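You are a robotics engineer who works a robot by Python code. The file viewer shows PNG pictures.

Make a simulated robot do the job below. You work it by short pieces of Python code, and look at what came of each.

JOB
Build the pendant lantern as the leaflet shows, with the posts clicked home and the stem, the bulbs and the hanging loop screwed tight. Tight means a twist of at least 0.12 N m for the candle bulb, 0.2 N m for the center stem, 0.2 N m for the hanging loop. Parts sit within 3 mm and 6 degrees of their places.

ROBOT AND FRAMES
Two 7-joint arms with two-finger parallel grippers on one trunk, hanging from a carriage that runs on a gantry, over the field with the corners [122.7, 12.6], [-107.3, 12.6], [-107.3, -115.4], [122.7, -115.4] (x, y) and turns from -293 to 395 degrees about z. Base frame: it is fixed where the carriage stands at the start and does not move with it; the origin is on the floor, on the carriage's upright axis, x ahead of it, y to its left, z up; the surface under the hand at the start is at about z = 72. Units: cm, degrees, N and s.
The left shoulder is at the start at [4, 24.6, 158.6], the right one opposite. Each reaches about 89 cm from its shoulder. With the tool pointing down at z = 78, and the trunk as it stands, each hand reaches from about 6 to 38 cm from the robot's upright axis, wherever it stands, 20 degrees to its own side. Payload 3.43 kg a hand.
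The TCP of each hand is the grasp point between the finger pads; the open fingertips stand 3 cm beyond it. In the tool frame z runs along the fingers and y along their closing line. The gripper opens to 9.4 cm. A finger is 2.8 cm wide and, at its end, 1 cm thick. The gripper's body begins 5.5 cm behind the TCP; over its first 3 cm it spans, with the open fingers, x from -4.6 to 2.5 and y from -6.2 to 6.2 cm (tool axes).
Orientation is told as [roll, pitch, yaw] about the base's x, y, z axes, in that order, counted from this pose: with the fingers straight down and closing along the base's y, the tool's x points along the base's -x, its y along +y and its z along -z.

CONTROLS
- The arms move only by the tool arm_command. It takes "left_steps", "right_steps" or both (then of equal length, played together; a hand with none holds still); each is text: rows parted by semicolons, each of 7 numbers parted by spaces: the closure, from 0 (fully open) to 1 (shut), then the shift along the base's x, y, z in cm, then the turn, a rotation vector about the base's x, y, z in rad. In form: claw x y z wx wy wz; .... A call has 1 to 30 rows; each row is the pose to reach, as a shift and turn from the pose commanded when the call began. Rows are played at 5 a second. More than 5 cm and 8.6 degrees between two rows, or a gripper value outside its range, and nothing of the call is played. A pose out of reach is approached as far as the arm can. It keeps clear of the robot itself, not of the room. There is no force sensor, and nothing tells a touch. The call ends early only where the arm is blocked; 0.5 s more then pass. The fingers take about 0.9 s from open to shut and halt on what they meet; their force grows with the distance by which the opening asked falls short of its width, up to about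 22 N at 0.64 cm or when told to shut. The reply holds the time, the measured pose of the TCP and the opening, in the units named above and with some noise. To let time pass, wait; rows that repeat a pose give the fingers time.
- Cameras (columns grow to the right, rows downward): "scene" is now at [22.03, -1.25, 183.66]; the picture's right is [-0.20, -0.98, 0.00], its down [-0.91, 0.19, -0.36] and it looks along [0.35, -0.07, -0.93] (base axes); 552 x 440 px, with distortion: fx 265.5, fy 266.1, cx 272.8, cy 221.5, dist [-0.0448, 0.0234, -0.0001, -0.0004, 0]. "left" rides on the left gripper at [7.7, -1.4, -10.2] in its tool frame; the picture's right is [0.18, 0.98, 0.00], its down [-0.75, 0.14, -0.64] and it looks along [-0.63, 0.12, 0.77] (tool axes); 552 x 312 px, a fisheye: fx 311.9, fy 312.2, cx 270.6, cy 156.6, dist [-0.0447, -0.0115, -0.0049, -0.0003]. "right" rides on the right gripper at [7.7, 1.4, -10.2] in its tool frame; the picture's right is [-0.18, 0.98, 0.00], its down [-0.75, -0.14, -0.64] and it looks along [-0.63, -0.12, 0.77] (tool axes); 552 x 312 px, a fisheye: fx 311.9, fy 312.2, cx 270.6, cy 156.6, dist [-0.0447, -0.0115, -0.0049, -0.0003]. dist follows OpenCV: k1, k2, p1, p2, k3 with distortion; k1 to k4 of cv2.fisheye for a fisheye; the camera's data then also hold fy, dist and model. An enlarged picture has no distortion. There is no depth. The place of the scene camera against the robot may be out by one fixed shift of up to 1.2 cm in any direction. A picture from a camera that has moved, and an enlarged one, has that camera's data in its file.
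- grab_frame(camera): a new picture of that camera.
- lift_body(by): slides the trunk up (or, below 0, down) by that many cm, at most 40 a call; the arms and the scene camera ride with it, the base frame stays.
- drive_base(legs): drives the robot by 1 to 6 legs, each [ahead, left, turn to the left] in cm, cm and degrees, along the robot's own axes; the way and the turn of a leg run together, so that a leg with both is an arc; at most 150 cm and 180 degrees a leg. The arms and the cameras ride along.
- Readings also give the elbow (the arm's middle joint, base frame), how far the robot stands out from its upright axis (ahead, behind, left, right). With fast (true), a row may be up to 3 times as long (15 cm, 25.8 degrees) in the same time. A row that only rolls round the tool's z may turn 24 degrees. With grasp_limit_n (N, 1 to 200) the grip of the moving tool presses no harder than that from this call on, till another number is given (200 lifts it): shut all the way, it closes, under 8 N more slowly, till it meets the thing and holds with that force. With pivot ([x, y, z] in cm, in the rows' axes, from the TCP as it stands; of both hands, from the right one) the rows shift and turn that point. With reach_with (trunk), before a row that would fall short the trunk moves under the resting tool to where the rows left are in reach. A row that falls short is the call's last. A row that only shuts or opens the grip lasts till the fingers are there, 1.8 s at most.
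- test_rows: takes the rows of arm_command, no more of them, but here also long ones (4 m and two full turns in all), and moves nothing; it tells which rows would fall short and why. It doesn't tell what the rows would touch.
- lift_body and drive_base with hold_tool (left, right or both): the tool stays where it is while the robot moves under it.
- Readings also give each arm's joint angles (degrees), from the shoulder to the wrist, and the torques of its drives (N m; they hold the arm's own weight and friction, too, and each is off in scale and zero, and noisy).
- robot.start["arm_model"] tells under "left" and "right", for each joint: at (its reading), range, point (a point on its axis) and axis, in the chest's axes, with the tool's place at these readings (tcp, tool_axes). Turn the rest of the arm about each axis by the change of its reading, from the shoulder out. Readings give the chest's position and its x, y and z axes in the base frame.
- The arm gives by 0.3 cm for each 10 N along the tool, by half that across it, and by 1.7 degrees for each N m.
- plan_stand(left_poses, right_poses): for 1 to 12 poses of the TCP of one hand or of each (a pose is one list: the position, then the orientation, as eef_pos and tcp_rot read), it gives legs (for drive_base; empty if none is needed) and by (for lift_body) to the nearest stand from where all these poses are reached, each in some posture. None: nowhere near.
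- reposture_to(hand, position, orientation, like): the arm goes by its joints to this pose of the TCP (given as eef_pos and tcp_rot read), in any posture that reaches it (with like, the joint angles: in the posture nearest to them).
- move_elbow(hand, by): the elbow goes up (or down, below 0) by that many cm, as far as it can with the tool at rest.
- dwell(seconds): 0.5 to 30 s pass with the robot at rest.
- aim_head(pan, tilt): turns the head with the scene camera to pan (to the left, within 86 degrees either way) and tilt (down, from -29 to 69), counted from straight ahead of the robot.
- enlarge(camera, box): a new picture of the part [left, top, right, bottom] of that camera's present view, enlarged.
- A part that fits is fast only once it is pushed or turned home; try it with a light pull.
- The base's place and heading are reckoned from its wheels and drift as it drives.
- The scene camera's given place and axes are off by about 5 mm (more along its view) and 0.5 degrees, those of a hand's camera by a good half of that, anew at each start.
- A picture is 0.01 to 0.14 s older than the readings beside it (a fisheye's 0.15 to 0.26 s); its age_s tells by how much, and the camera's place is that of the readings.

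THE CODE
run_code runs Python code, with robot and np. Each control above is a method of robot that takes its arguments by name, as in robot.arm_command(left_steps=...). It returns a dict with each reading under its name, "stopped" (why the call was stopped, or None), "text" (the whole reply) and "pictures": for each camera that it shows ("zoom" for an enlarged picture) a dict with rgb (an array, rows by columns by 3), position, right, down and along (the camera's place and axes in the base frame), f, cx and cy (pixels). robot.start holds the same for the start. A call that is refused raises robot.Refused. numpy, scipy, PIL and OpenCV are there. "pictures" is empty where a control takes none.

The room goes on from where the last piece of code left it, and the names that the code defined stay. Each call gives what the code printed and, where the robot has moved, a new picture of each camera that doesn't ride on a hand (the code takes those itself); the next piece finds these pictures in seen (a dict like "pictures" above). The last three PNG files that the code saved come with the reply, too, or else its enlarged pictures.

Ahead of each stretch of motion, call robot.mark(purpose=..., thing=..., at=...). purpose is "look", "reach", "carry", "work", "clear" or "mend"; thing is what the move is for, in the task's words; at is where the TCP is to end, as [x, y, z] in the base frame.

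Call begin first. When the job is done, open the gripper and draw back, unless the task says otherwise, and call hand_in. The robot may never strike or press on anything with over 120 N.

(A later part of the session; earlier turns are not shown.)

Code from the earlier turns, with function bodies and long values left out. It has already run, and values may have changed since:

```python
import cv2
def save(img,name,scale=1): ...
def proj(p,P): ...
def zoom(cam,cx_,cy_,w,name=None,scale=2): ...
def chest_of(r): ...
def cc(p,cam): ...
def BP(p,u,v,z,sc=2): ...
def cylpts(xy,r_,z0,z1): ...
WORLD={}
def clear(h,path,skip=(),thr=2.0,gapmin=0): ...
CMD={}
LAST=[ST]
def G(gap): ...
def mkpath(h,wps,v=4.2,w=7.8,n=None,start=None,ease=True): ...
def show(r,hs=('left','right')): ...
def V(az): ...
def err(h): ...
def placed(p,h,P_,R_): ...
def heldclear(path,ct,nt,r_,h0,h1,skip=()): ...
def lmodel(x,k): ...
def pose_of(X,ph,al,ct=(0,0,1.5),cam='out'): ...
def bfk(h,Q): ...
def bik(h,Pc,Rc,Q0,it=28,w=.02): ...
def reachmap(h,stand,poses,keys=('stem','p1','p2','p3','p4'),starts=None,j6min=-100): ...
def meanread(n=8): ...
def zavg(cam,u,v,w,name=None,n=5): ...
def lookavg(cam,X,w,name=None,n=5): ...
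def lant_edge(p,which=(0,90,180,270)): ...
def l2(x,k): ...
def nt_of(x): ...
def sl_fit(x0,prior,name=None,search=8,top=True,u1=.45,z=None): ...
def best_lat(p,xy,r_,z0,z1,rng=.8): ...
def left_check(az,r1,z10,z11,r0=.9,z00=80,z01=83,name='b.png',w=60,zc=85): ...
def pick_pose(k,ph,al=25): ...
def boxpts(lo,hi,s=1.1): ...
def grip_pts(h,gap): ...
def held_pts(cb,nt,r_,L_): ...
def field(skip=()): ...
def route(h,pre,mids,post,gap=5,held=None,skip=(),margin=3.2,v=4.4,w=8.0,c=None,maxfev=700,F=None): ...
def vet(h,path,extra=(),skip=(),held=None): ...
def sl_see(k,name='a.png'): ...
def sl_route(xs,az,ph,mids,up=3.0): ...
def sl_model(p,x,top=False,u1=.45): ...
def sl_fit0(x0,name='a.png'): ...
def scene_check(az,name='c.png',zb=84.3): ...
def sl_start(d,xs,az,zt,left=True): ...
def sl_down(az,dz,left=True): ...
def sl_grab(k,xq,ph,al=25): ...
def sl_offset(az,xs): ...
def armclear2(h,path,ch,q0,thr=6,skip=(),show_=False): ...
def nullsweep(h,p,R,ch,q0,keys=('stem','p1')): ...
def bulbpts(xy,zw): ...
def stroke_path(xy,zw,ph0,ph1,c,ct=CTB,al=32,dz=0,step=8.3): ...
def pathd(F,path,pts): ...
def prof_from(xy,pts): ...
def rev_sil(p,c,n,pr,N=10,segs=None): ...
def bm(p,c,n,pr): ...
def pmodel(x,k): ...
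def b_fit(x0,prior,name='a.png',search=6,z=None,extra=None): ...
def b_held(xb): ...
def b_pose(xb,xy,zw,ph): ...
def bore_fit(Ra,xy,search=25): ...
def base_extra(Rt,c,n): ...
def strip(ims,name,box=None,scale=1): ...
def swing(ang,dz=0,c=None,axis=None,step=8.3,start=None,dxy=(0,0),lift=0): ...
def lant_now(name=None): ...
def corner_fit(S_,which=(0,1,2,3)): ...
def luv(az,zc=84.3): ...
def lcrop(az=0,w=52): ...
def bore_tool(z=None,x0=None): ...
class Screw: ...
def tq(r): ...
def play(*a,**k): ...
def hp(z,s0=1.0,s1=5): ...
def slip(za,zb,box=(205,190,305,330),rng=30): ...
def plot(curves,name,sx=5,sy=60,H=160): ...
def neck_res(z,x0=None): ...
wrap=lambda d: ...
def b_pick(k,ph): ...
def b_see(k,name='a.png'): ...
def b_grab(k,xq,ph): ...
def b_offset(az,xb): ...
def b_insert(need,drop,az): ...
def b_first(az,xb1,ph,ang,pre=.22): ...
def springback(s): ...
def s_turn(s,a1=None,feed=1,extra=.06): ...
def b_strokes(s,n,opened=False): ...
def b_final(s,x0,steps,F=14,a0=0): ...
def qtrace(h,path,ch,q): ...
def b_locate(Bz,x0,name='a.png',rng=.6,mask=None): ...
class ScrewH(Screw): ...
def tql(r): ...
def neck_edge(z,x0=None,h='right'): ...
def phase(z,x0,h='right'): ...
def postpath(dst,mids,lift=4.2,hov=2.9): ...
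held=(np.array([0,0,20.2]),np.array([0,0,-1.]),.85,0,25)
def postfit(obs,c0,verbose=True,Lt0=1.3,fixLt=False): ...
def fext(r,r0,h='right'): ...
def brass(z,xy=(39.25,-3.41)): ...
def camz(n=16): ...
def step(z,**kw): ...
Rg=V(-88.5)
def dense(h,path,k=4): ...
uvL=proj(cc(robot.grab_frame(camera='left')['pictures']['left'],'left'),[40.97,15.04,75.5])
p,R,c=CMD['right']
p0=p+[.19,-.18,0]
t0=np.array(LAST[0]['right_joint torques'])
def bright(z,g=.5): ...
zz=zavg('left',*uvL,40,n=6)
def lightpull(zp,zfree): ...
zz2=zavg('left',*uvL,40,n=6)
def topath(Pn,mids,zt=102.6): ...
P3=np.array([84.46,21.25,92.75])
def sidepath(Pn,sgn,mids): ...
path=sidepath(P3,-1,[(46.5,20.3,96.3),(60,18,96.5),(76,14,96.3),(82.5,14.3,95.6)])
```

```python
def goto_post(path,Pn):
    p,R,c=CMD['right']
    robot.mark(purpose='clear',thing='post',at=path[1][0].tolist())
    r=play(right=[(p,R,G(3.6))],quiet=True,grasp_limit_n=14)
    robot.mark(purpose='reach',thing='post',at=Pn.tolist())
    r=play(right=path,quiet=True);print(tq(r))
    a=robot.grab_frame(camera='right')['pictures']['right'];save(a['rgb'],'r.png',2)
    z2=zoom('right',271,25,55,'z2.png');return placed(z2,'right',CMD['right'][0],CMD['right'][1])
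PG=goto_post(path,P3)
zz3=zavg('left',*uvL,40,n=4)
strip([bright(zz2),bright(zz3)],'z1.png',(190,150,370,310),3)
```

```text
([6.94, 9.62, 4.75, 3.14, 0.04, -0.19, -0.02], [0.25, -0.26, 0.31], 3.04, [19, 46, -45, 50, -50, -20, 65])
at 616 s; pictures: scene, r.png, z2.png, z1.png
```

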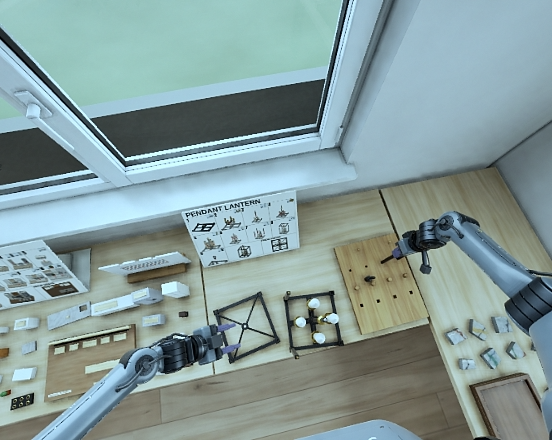

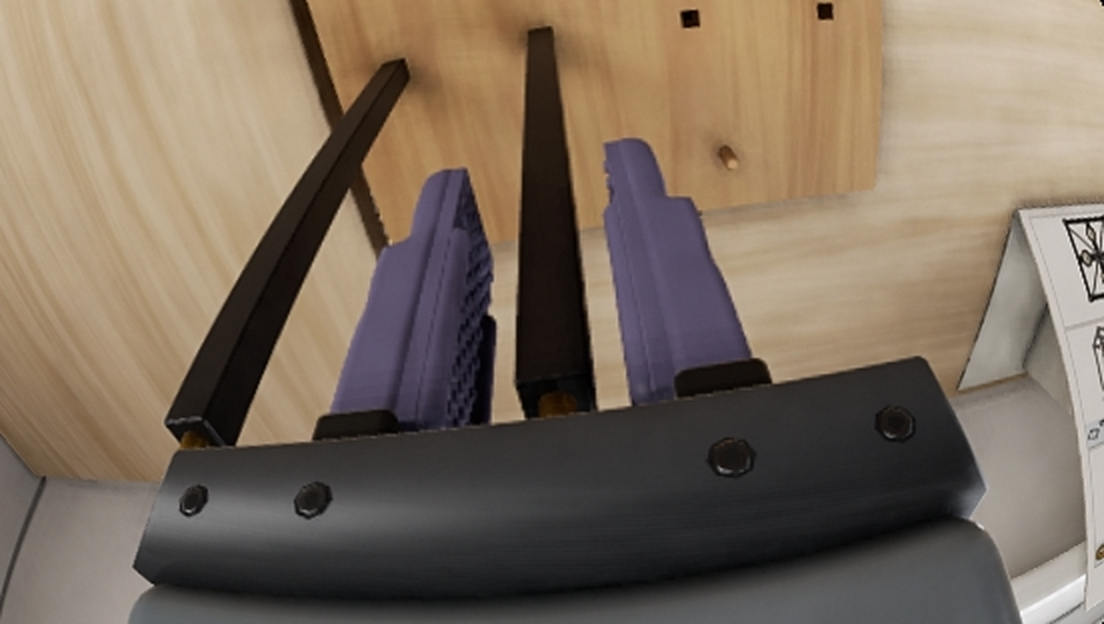

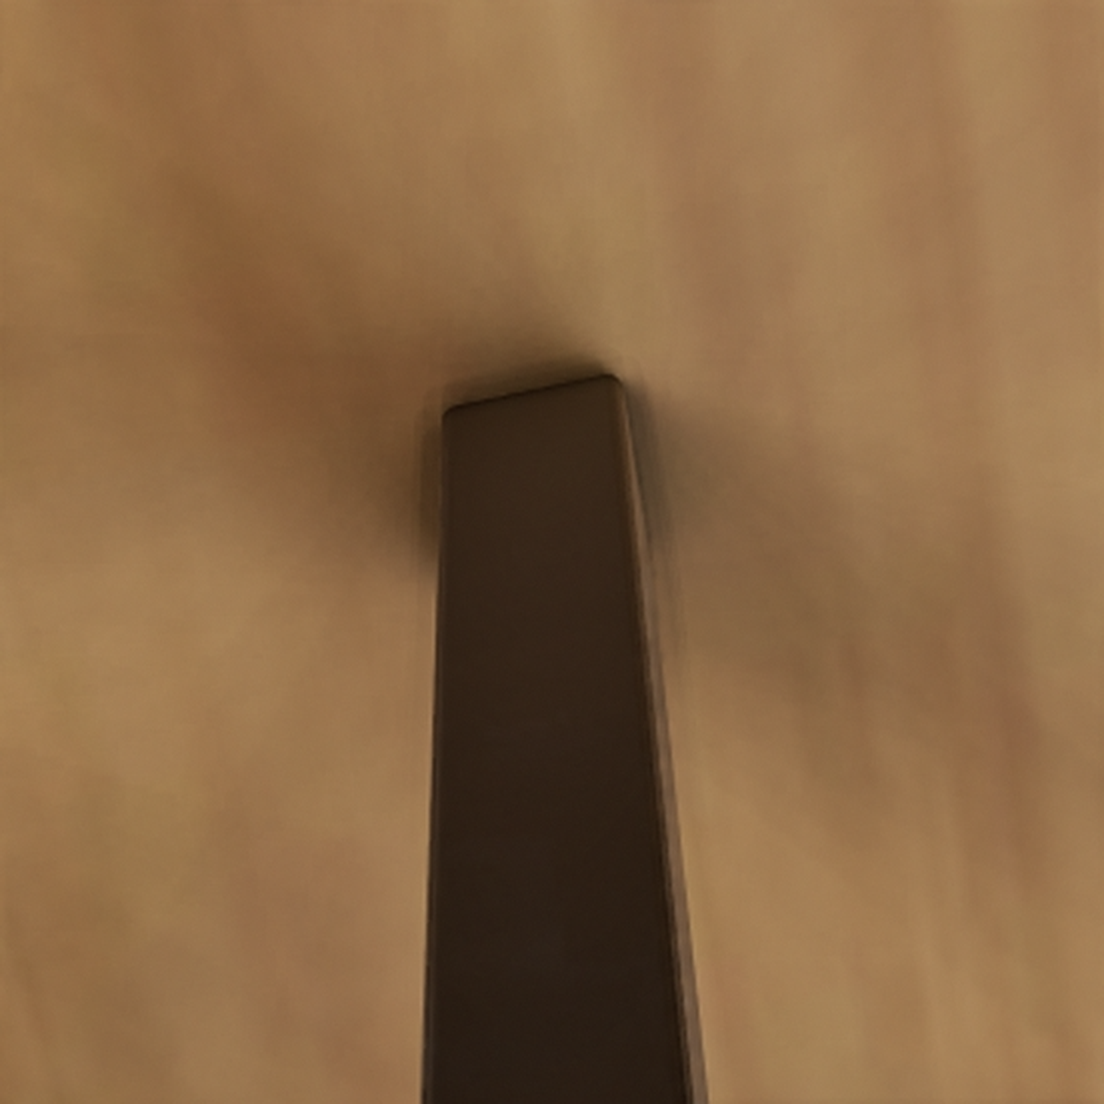

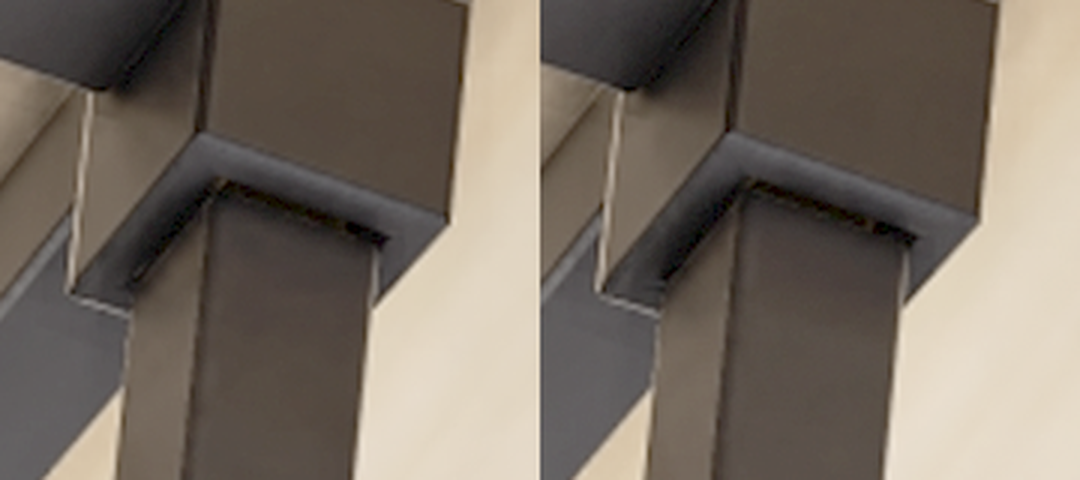

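```python
Pg=CMD['right'][0]+[-.17,.05,0]
r=play(right=[(Pg,Rg,1.0)],quiet=True,grasp_limit_n=14);print(tq(r))
assert 1.0<r['right_finger_gap']<1.35
WORLD.pop('p3',None)
path=postpath((58.25,-5.73),[(82.5,16),(77,7),(64,-3)],lift=4.0,hov=2.6)
print(np.array([q[0] for q in path]).round(1).tolist())
okk=vet('right',path,extra=[(path[-1][0]-[0,0,3],path[-1][1],1)],held=held);print(heldclear(path,*held,skip=('corners','base','board','g3','g2','g1')))
print(qtrace('right',path,chest_of(LAST[0]),LAST[0]['right_joint angles']).round()[::3])
```

```text
([7.37, 8.68, 4.8, 3.85, -0.03, 0.13, 0.0], [0.2, -0.22, 0.17], 1.2, [19, 46, -44, 50, -50, -20, 66])
[[84.3, 21.3, 93.6], [84.2, 21.0, 95.6], [83.0, 17.3, 96.7], [81.3, 13.6, 96.8], [79.3, 10.0, 96.8], [76.8, 6.8, 96.8], [73.9, 3.9, 96.8], [70.8, 1.3, 96.8], [67.4, -1.1, 96.8], [63.8, -3.1, 96.7], [60.2, -4.7, 95.9], [58.3, -5.3, 95.4]]
12 rows {'p4': (2.2, 'body', 0)} ({}, [-21.0, 49.0, -51.0, 107.0, -16.0, -54.0, 83.0], 0.0) (0.75, 'corners', 9)
every row is in reach
(2.49, 'loop', 3)
[[ 19.  47. -44.  52. -51. -21.  67.]
 [  1.  59. -39.  80. -49. -25.  82.]
 [-14.  62. -40.  99. -37. -34.  90.]
 [-21.  56. -46. 108. -25. -48.  89.]]
at 617 s; pictures: scene
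```

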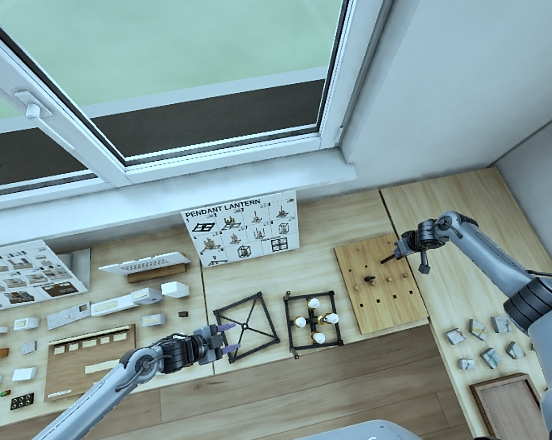

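```python
robot.mark(purpose='carry',thing='post',at=[58.3,-5.3,93.3])
r=play(right=path,quiet=True);print(tq(r))
zr=zoom('right',272,30,60,'z1.png')
uvL=proj(cc(robot.grab_frame(camera='left')['pictures']['left'],'left'),[58.25,-5.73,75.5])
zl=zoom('left',*uvL,40,'z2.png')
```

```text
([-1.29, 5.44, 2.38, 7.82, -0.06, 0.04, 0.03], [-0.06, -0.35, 0.22], 1.2, [-19, 51, -55, 108, -16, -53, 87])
at 620 s; pictures: scene, z1.png, z2.png
```

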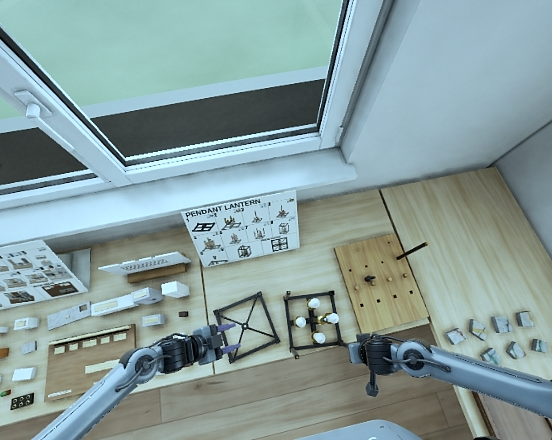

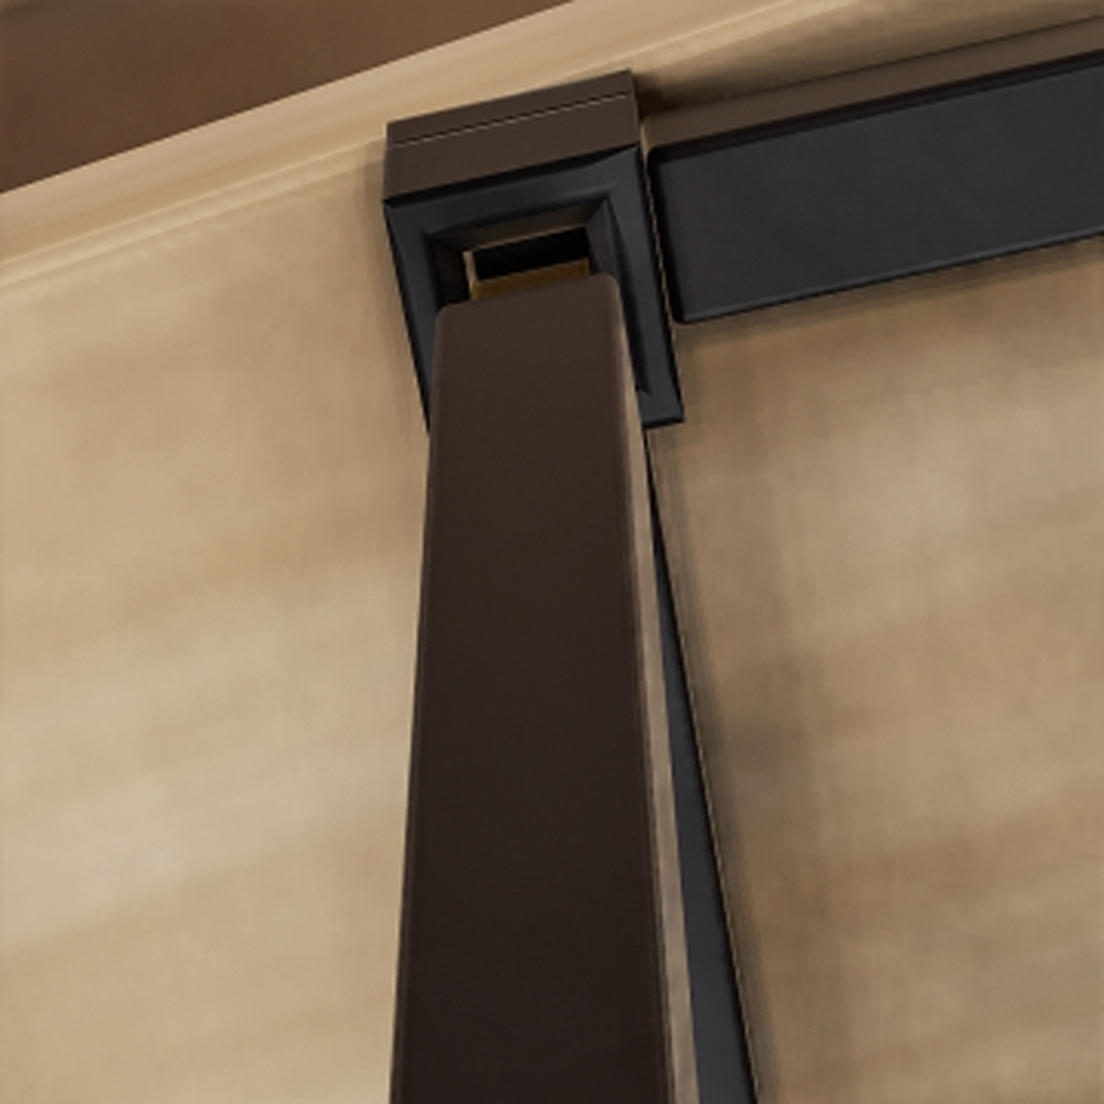

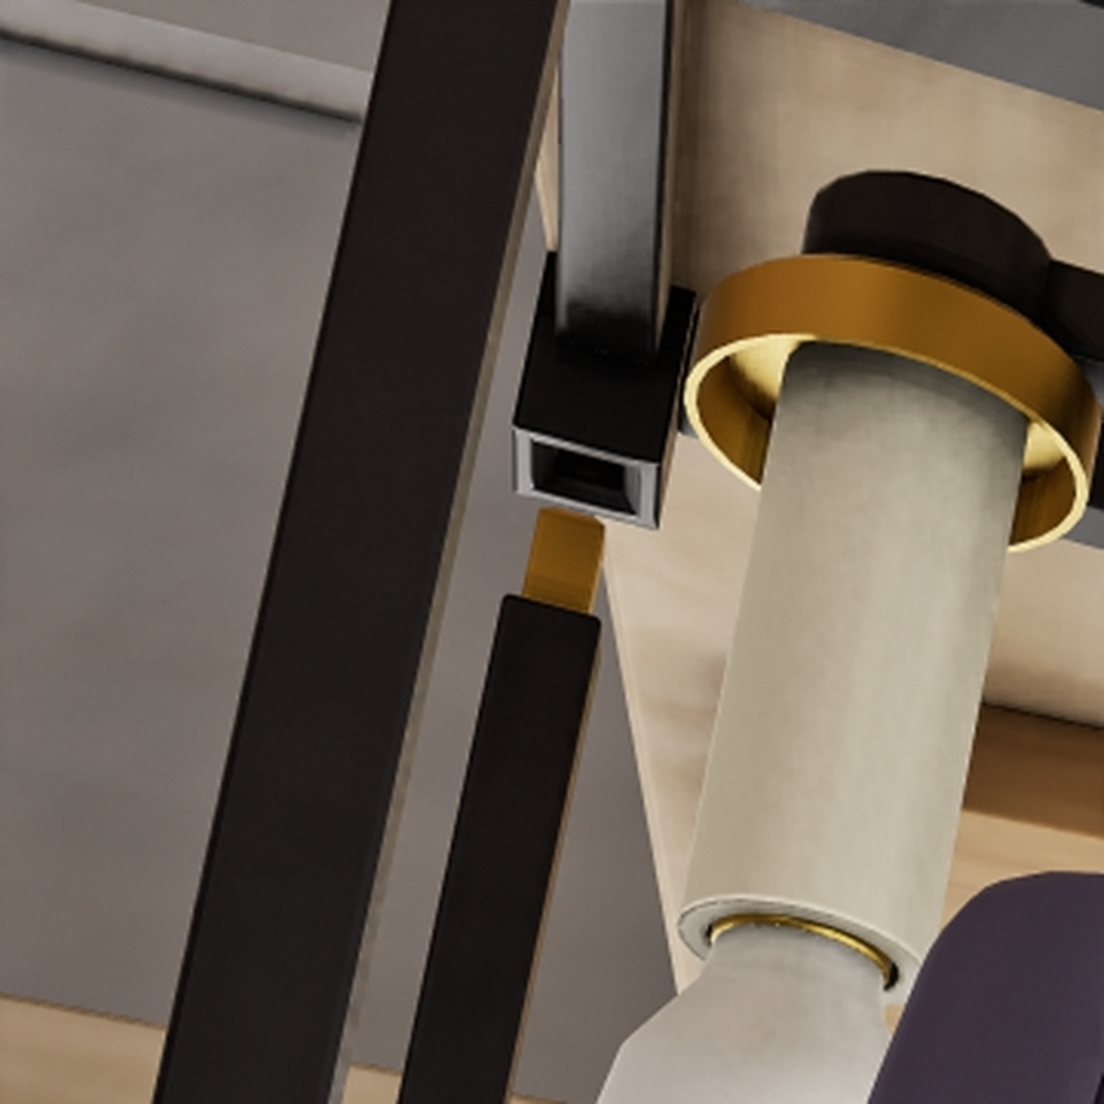

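```python
ZR=placed(zr,'right',CMD['right'][0],CMD['right'][1]);ZL=placed(zl,'left',CMD['left'][0],CMD['left'][1])
x=postfit([(ZR,[('b',1,-1,384,201),('b',-1,-1,640,141),('b',-1,1,684,421),('s',1,-1,437,307),('s',-1,-1,615,270),('t',1,-1,469,284),('t',-1,-1,590,258)]),
 (ZL,[('b',-1,-1,513,425),('b',-1,1,661,463),('b',1,-1,514,491),('b',1,1,657,530),('s',-1,-1,504,593),('s',-1,1,601,617),('t',-1,-1,539,506),('t',-1,1,604,522)])],(58.25,-5.73))
print(CMD['right'][0])
print([BP(ZR,*uv,72.35).round(2) for uv in((0,285),(385,148),(640,60),(800,5),(388,123),(630,70))])
```

```text
dx dy zs Lt wb ws wt yaw [-0.05 -0.04 76.42  1.31  1.78  1.17  0.8   0.2 ] socket [58.28 -5.17 58.25 -5.09] res 3.3
[58.3  -5.28 95.35]
[array([62.12, -5.96, 72.35]), array([59.14, -6.04, 72.35]), array([57.24, -6.07, 72.35]), array([56.07, -6.09, 72.35]), array([59.08, -6.19, 72.35]), array([57.32, -6.03, 72.35])]
at 620 s; pictures: none, as the robot has not moved
```

```python
p,R,c=CMD['right'];p0=p+[.04,.03,0];t0=np.array(LAST[0]['right_joint torques'])
r=play(right=[(p0-[0,0,z],R,1) for z in(.3,.8,1.4)],quiet=True);print(tq(r),fext(r,t0).round(1))
za=zoom('left',*uvL,40)
assert err('right')[2]<.42
robot.mark(purpose='work',thing='post',at=(p0-[0,0,2.6]).tolist())
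r=play(right=[(p0-[0,0,z],R,1) for z in(1.9,2.3,2.6)],quiet=True);print(tq(r),fext(r,t0).round(1))
zz=zavg('left',*uvL,40,n=6)
strip([bright(za),bright(zz)],'z1.png',(220,170,370,320),4);zr=zoom('right',272,30,60,'z2.png')
```

```text
([-0.57, 5.2, 1.64, 7.63, 0.07, 0.07, -0.05], [-0.04, -0.24, 0.14], 1.2, [-18, 50, -56, 104, -15, -52, 85]) [ 1.2  0.1  2.2 -0.4  0.3 -0.1]
([-1.24, 5.86, 1.38, 2.81, 0.13, 0.15, -0.08], [-0.16, -0.03, 0.83], 1.2, [-18, 49, -56, 103, -14, -52, 84]) [-0.3 -0.6 19.6 -0.3 -0.1 -0.1]
at 622 s; pictures: scene, z1.png, z2.png
```

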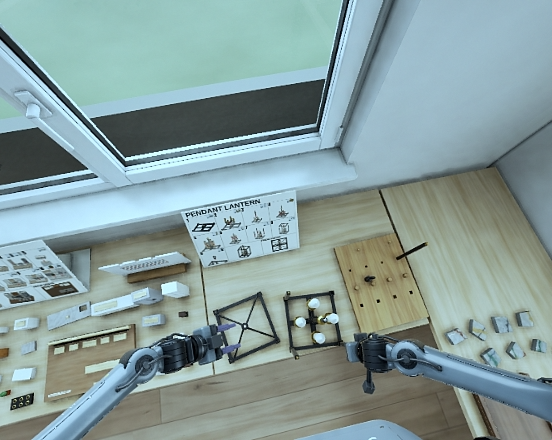

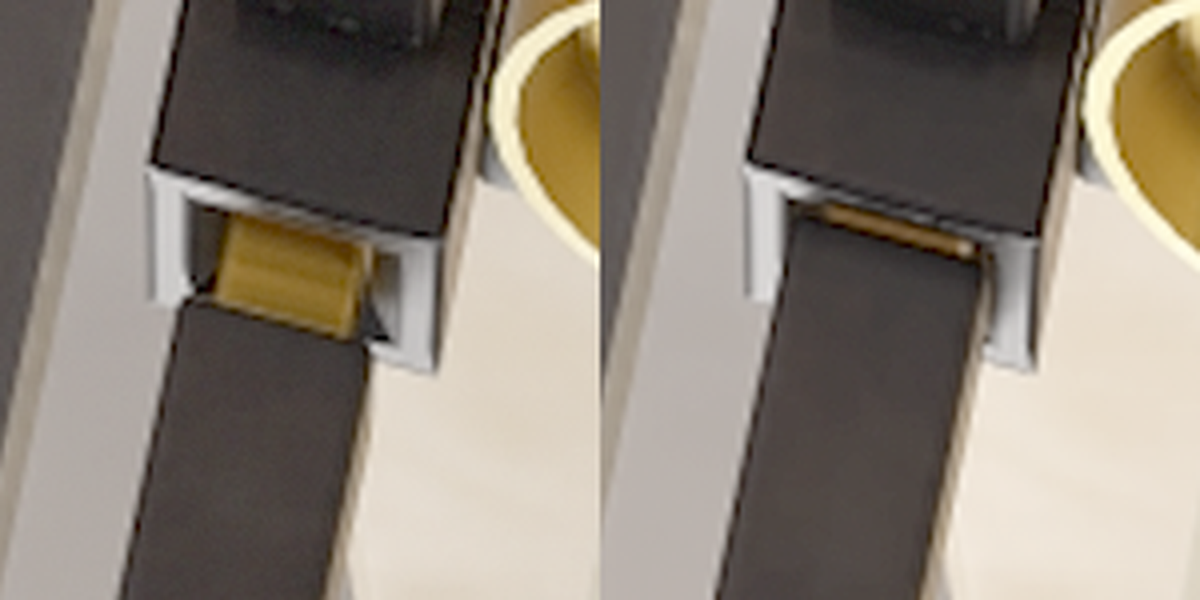

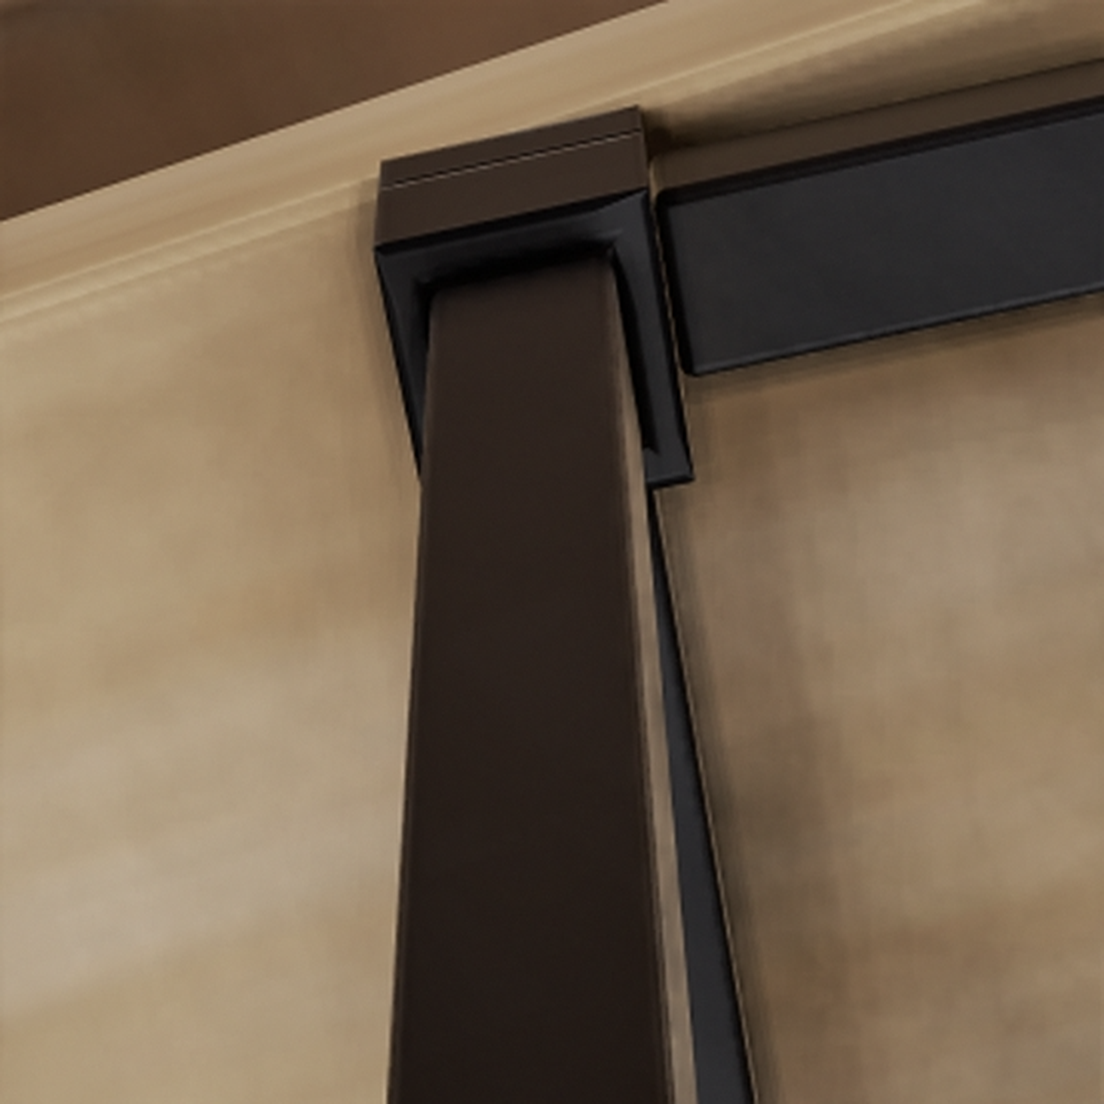

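```python
print('before',CMD['right'][0],p0,LAST[0]['time'],brass(za,(58.25,-5.09)),brass(zz,(58.25,-5.09)))
assert abs(CMD['right'][0][2]-(p0[2]-2.6))<.01
lightpull(2.6,2.0)
zz2=zavg('left',*uvL,40,n=6);print(brass(zz2,(58.25,-5.09)))
strip([bright(zz),bright(zz2)],'z1.png',(220,170,370,320),4)
```

```text
before [58.34 -5.25 92.75] [58.34 -5.25 95.35] 621.9 0.621 0.081
([-0.6, 5.75, 2.59, 5.45, 0.11, -0.48, 0.0], [-0.18, -0.28, 0.25], 1.21, [-18, 48, -56, 103, -14, -52, 84])
([-1.03, 5.33, 1.89, 7.42, 0.02, 0.02, -0.08], [-0.19, -0.39, 0.16], 1.21, [-18, 49, -56, 104, -14, -52, 85]) [ 0.8  0.4  2.4 -0.4  0.2 -0.1]
0.119
at 623 s; pictures: scene, z1.png
```

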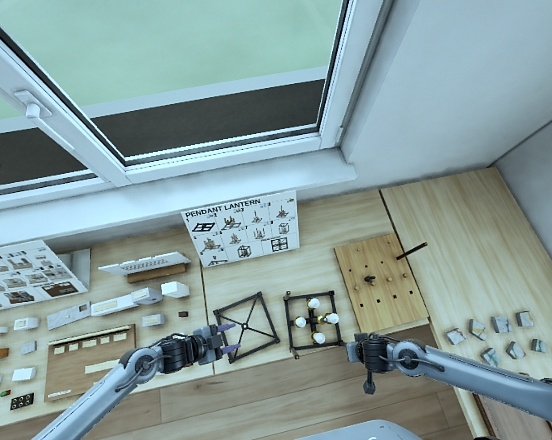

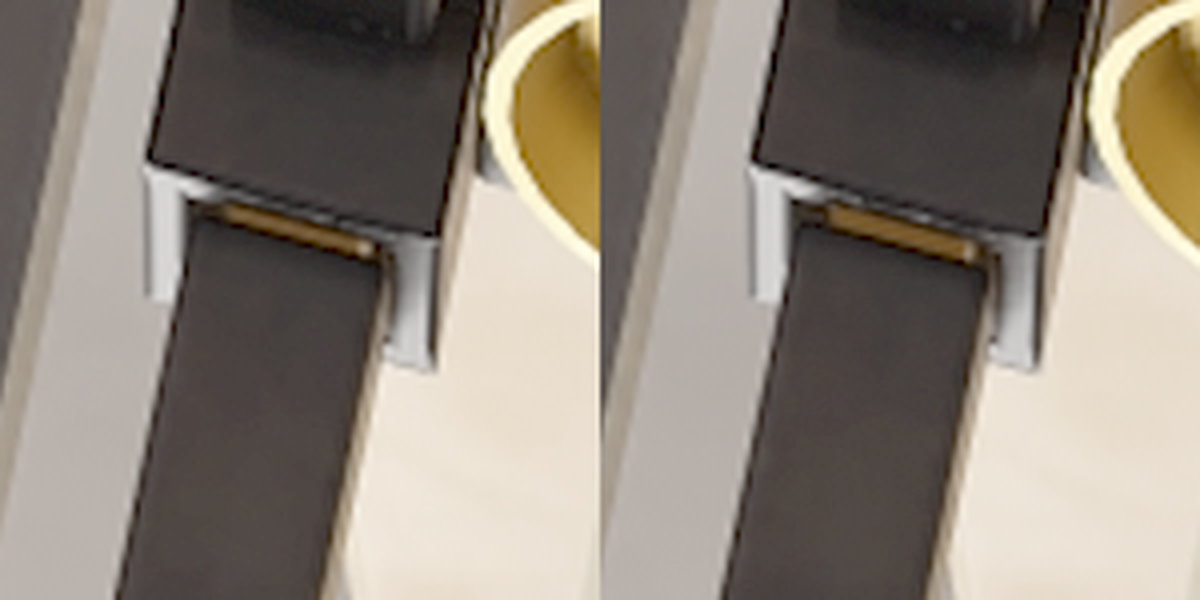

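```python
zr2=zavg('right',272,30,60,n=6)
strip([bright(zr),bright(zr2)],'z2.png',(170,60,370,270),4)
strip([bright(zz),bright(zz2)],'z1.png',(250,200,340,270),8)
show(LAST[0],['right'])
```

```text
r t 623.3 pos [58.15, -5.64, 94.01] err [-0.19 -0.39  0.16] [-0.09  0.11 -0.35] gap 1.21 q [-18.1, 49.3, -55.7, 104.4, -14.3, -52.3, 84.6] tau [-1.03, 5.33, 1.89, 7.42, 0.02, 0.02, -0.08]
at 623 s; pictures: z2.png, z1.png
```

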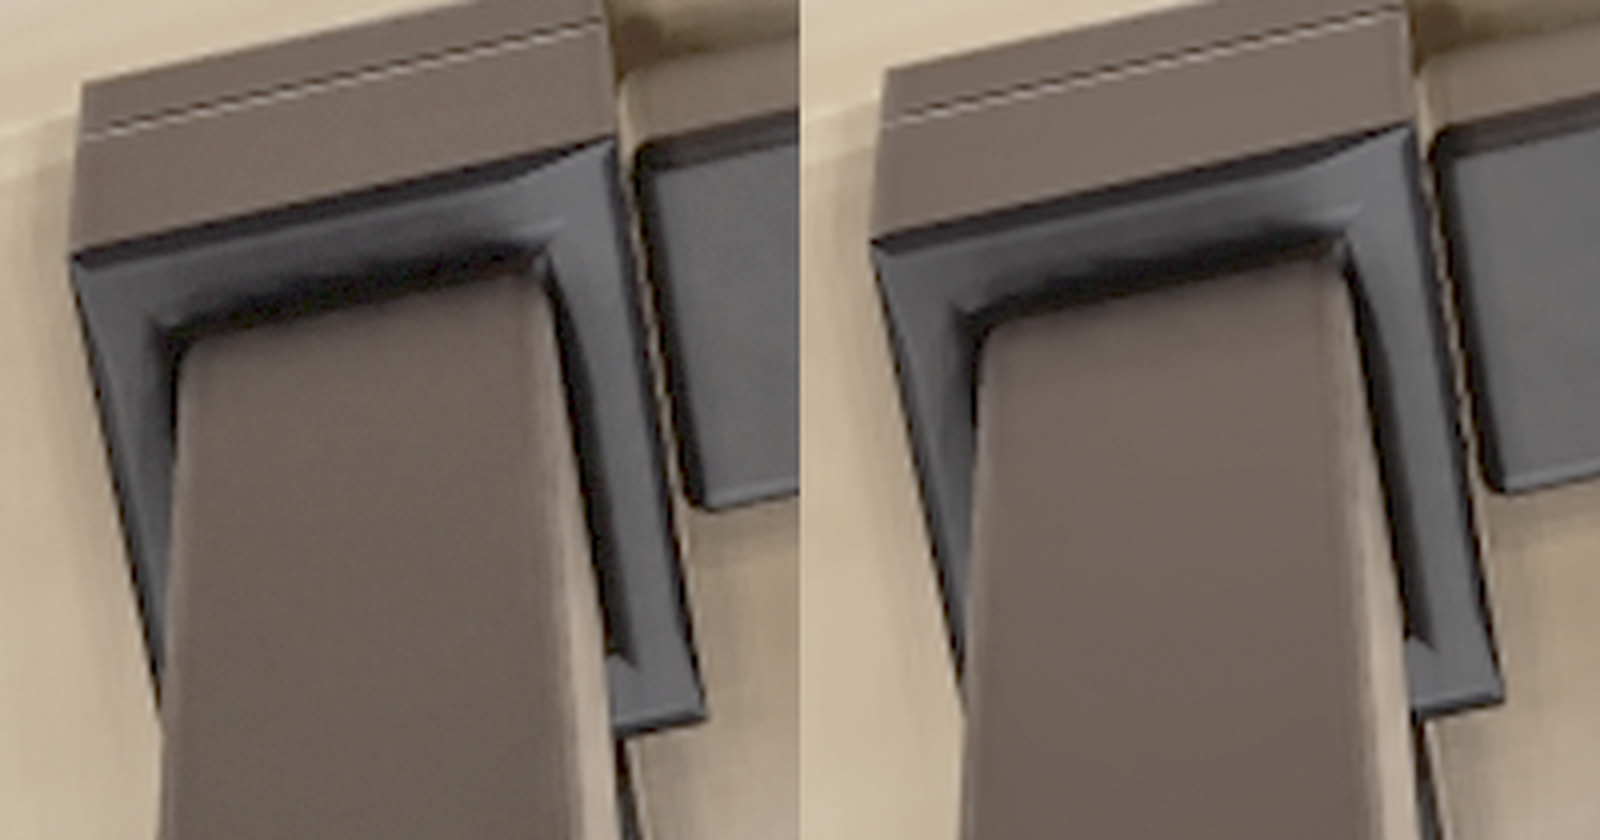

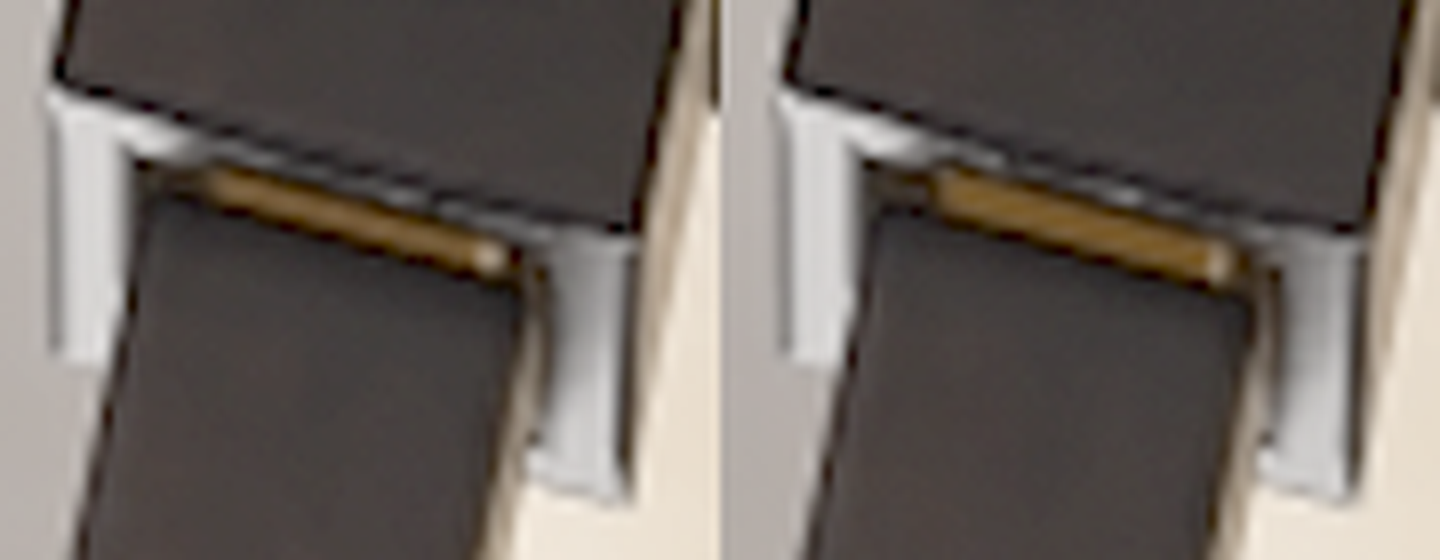

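```python
def brassN(uv,xy,ws=(36,40,47,55,64,73,83,92)):
    out=[]
    for i,w in enumerate(ws):
        z=zoom('left',uv[0]+(i%3-1)*1.,uv[1]+(i%2)*1.,w)
        P_=placed(z,'left',CMD['left'][0],CMD['left'][1]);a=proj(P_,np.r_[xy,74.35]+[-.4,0,0]);b=proj(P_,np.r_[xy,75.35]+[-.4,0,0]);d=b-a;u=d/np.linalg.norm(d)
        im=z['rgb'].astype(np.float32);m=np.clip(im[...,0]-im[...,2],0,None)*(im[...,2]<70)
        n,lab,st,cen=cv2.connectedComponentsWithStats((m>22).astype(np.uint8));k=1+np.argmin(np.linalg.norm(cen[1:]-a,axis=1)+1e3*(st[1:,4]<8))
        s=np.linalg.norm(d);t=np.arange(-.2*s,.2*s,.1);v=[]
        for o in np.linspace(-.2,.2,9)*s:
            q=(cen[k]+o*np.array([.97,.26])+t[:,None]*u).astype(np.float32);pr=cv2.remap(m,q[None,:,0],q[None,:,1],cv2.INTER_LINEAR)[0];pr=np.clip(pr-4,0,None);v.append((pr.sum()*.1/s,pr.max()))
        v=np.array(v);out.append((round(float(v[:,0].mean()/v[:,1].mean()),3),round(float(v[:,1].mean()))))
    return out
print('SE',brassN(uvL,(58.25,-5.09)))
uvSW=proj(cc(robot.grab_frame(camera='left')['pictures']['left'],'left'),[39.25,-4.05,75])
print('SW',brassN(uvSW,(39.25,-3.41)))
a=zoom('left',*uvL,40);strip([bright(zz),bright(a)],'z1.png',(250,200,340,270),8)
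```

```text
SE [(0.12, 47), (0.12, 48), (0.121, 48), (0.121, 47), (0.12, 48), (0.121, 41), (0.127, 41), (0.131, 37)]
SW [(0.099, 60), (0.099, 62), (0.1, 64), (0.099, 59), (0.105, 58), (0.103, 67), (0.104, 55), (0.108, 53)]
at 623 s; pictures: z1.png
```

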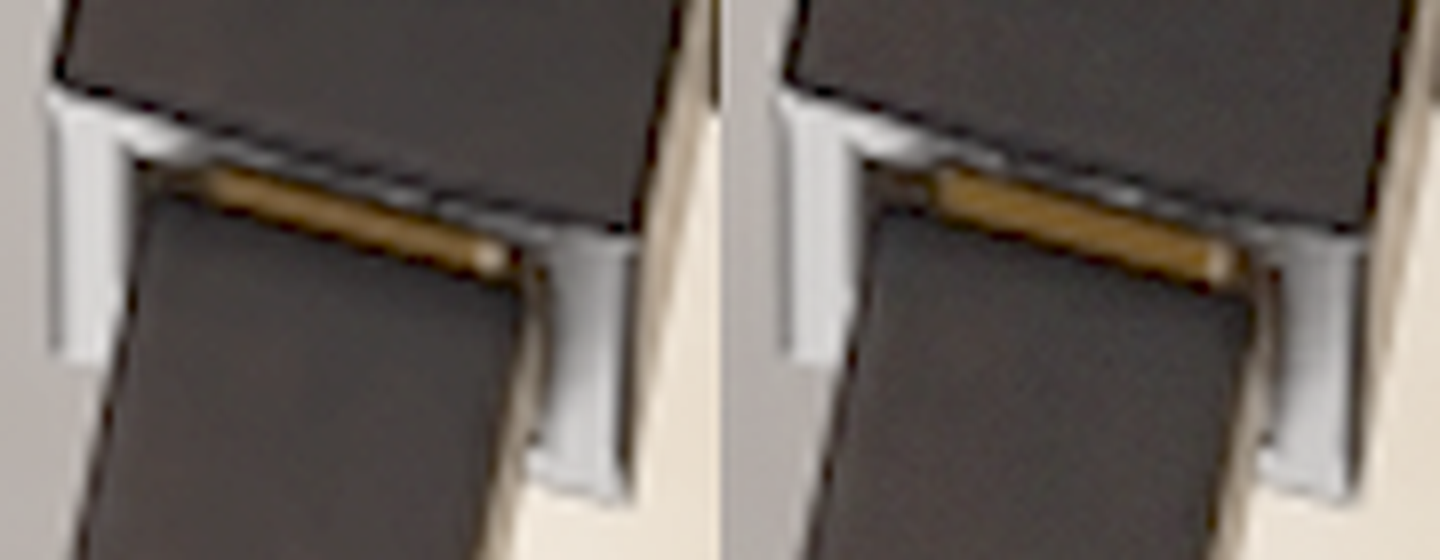

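```python
p,R,c=CMD['right']
robot.mark(purpose='clear',thing='post',at=p.tolist())
r=play(right=[(p,R,G(3.6))],quiet=True,grasp_limit_n=14);print(tq(r))
print('SE',brassN(uvL,(58.25,-5.09),ws=(36,40,47,55)))
a=zavg('left',*uvL,40,n=4);strip([bright(zz),bright(a)],'z1.png',(250,200,340,270),8)
```

```text
([-0.65, 5.62, 1.95, 7.35, -0.04, -0.06, 0.01], [-0.23, -0.4, 0.16], 3.61, [-18, 49, -56, 104, -14, -52, 85])
SE [(0.188, 47), (0.19, 50), (0.186, 48), (0.186, 47)]
at 624 s; pictures: scene, z1.png
```

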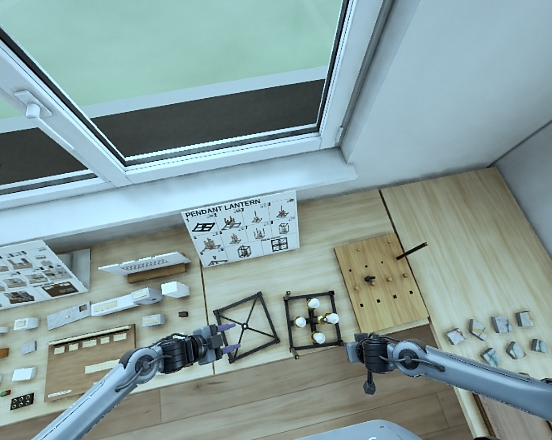

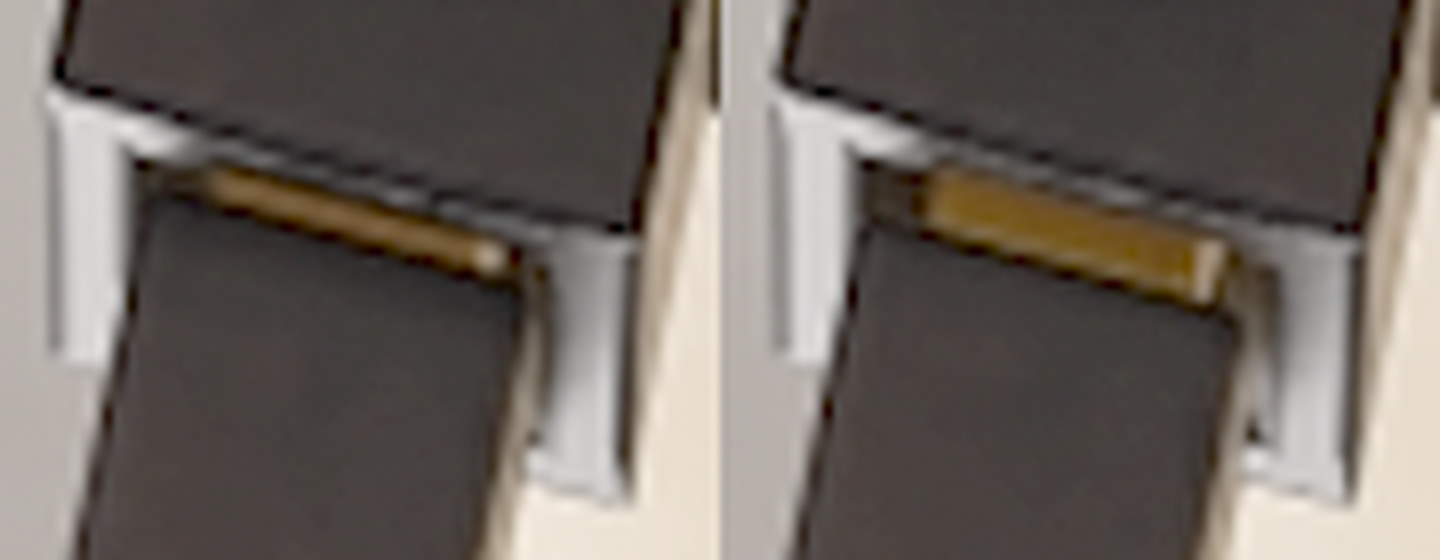

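```python
uvNW=proj(cc(robot.grab_frame(camera='left')['pictures']['left'],'left'),[40.97,15.04,75.5])
a=zavg('left',*uvNW,40,n=8)
strip([bright(zz3),bright(a)],'z1.png',(200,170,360,270),5)
P_=placed(a,'left',CMD['left'][0],CMD['left'][1]);print('px per cm',proj(P_,[40.7,15.6,75.35])-proj(P_,[40.7,15.6,74.35]))
for z in (zz3,a):
    im=z['rgb'].astype(np.float32).mean(2);pr=[]
    for u in range(275,310):
        t=np.arange(-22,22,.5);q=np.c_[np.full_like(t,u),219+(u-290)*.35+t].astype(np.float32);pr.append(cv2.remap(im,q[None,:,0],q[None,:,1],cv2.INTER_LINEAR)[0])
    print(np.mean(pr,0)[20:70:2].round().astype(int).tolist())
```

```text
px per cm [-4.48 46.95]
[33, 38, 36, 31, 26, 22, 17, 15, 13, 11, 8, 5, 2, 1, 1, 2, 3, 5, 5, 7, 8, 10, 11, 13, 14]
[29, 24, 19, 16, 14, 13, 10, 8, 5, 2, 1, 1, 3, 5, 5, 6, 8, 9, 11, 12, 14, 15, 16, 16, 16]
at 624 s; pictures: z1.png
```

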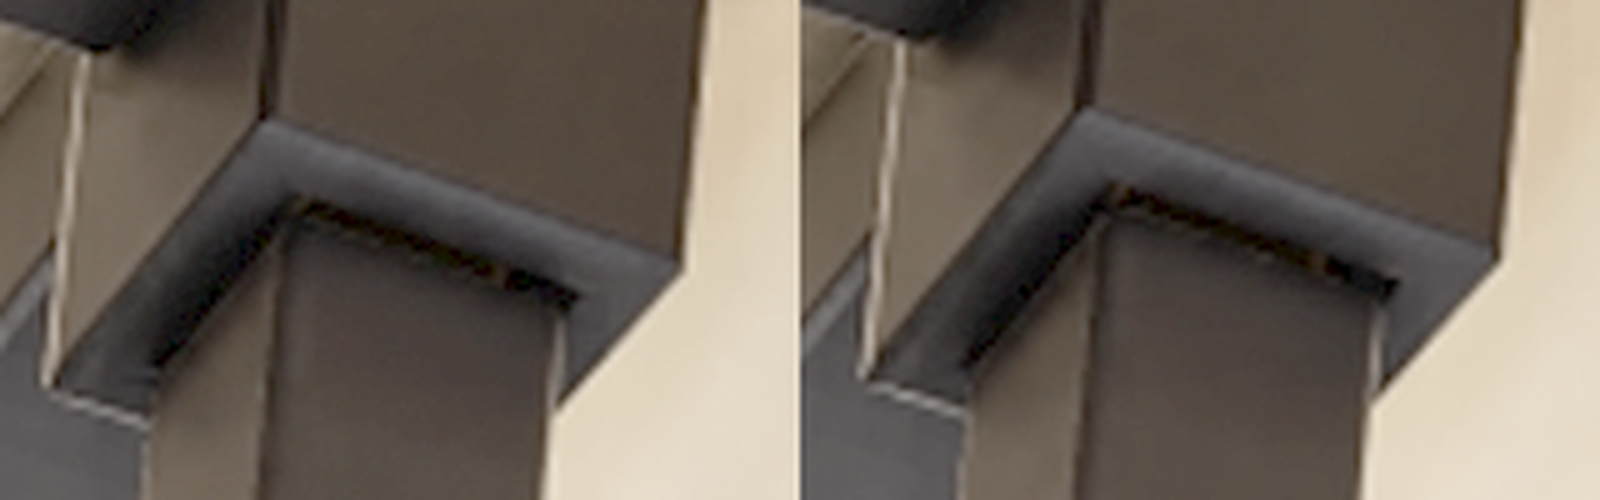

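```python
robot.mark(purpose='mend',thing='post',at=(p0-[0,0,2.1]).tolist())
r=play(right=[(p0-[0,0,1.5],R,1.0)],quiet=True,grasp_limit_n=14);print(tq(r))
assert 1.0<r['right_finger_gap']<1.35
r=play(right=[(p0-[0,0,z],R,1) for z in(.7,-.1,-.5,-.1,.5,1.0)],quiet=True);t0=np.array(r['right_joint torques']);print(tq(r),brass(zoom('left',*uvL,40),(58.25,-5.09)))
assert err('right')[2]<.42
r=play(right=[(p0-[0,0,z],R,1) for z in(1.45,1.8,2.08)],quiet=True);print(tq(r),fext(r,t0).round(1))
print('SE',brassN(uvL,(58.25,-5.09),ws=(36,40,47,55)))
a=zavg('left',*uvL,40,n=4);strip([bright(zz),bright(a)],'z1.png',(250,200,340,270),8)
```

```text
([-1.11, 5.21, 1.71, 7.27, 0.02, -0.04, -0.04], [-0.22, -0.4, 0.16], 1.21, [-18, 49, -56, 104, -14, -52, 85])
([-1.01, 5.38, 2.23, 7.77, 0.02, -0.05, -0.03], [-0.08, -0.22, 0.03], 1.21, [-18, 50, -56, 105, -15, -52, 86]) 0.607
([-1.4, 5.7, 2.05, 3.63, 0.18, 0.09, 0.02], [-0.1, -0.17, 0.64], 1.2, [-17, 49, -56, 104, -14, -52, 85]) [-0.9 -0.8 15.5  0.1 -0.3  0. ]
SE [(0.095, 35), (0.094, 38), (0.097, 40), (0.092, 34)]
at 628 s; pictures: scene, z1.png
```

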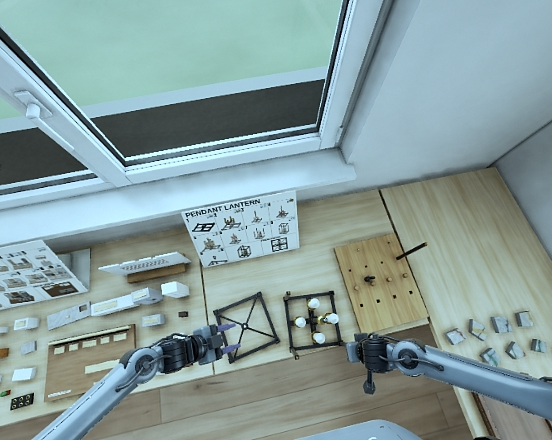

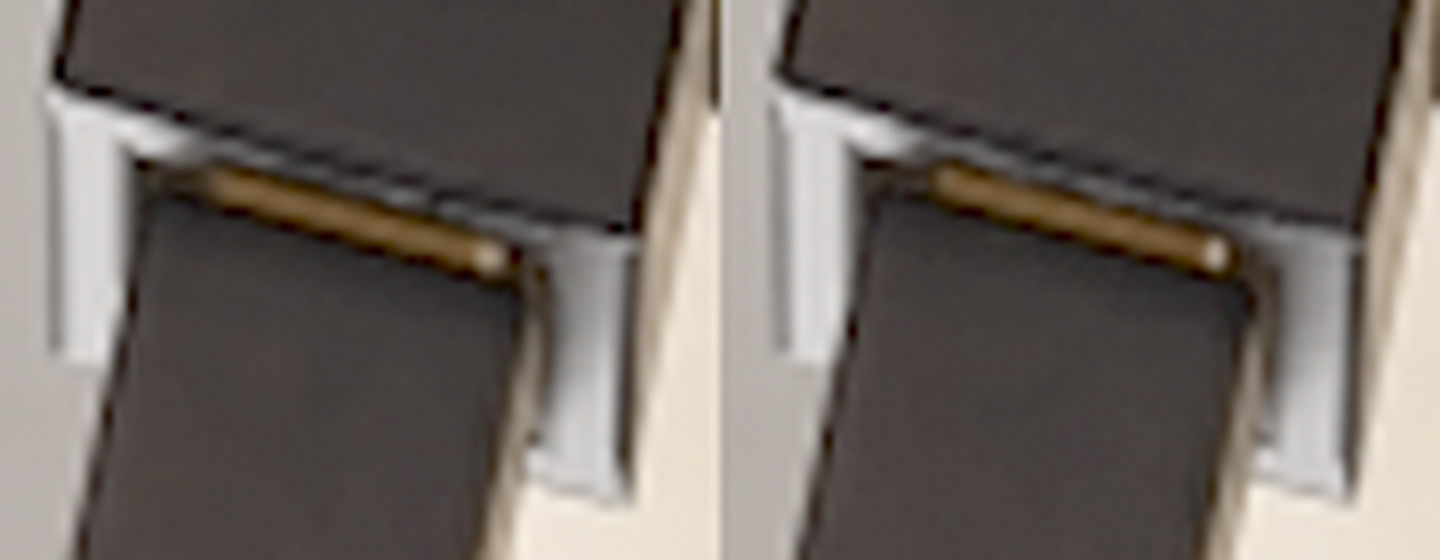

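```python
robot.mark(purpose='clear',thing='post',at=(p0-[0,0,1.8]).tolist())
r=play(right=[(p0-[0,0,1.8],R,1),(p0-[0,0,1.8],R,G(3.6))],quiet=True);print(tq(r))
print('SE',brassN(uvL,(58.25,-5.09),ws=(36,40,47,55)))
a=zavg('left',*uvL,40,n=4);strip([bright(zz),bright(a)],'z1.png',(250,200,340,270),8)
```

```text
([-0.86, 5.64, 1.95, 7.27, 0.04, 0.01, -0.04], [-0.01, -0.3, 0.16], 3.58, [-17, 49, -56, 104, -14, -52, 85])
SE [(0.094, 36), (0.096, 38), (0.093, 38), (0.096, 41)]
at 629 s; pictures: scene, z1.png
```

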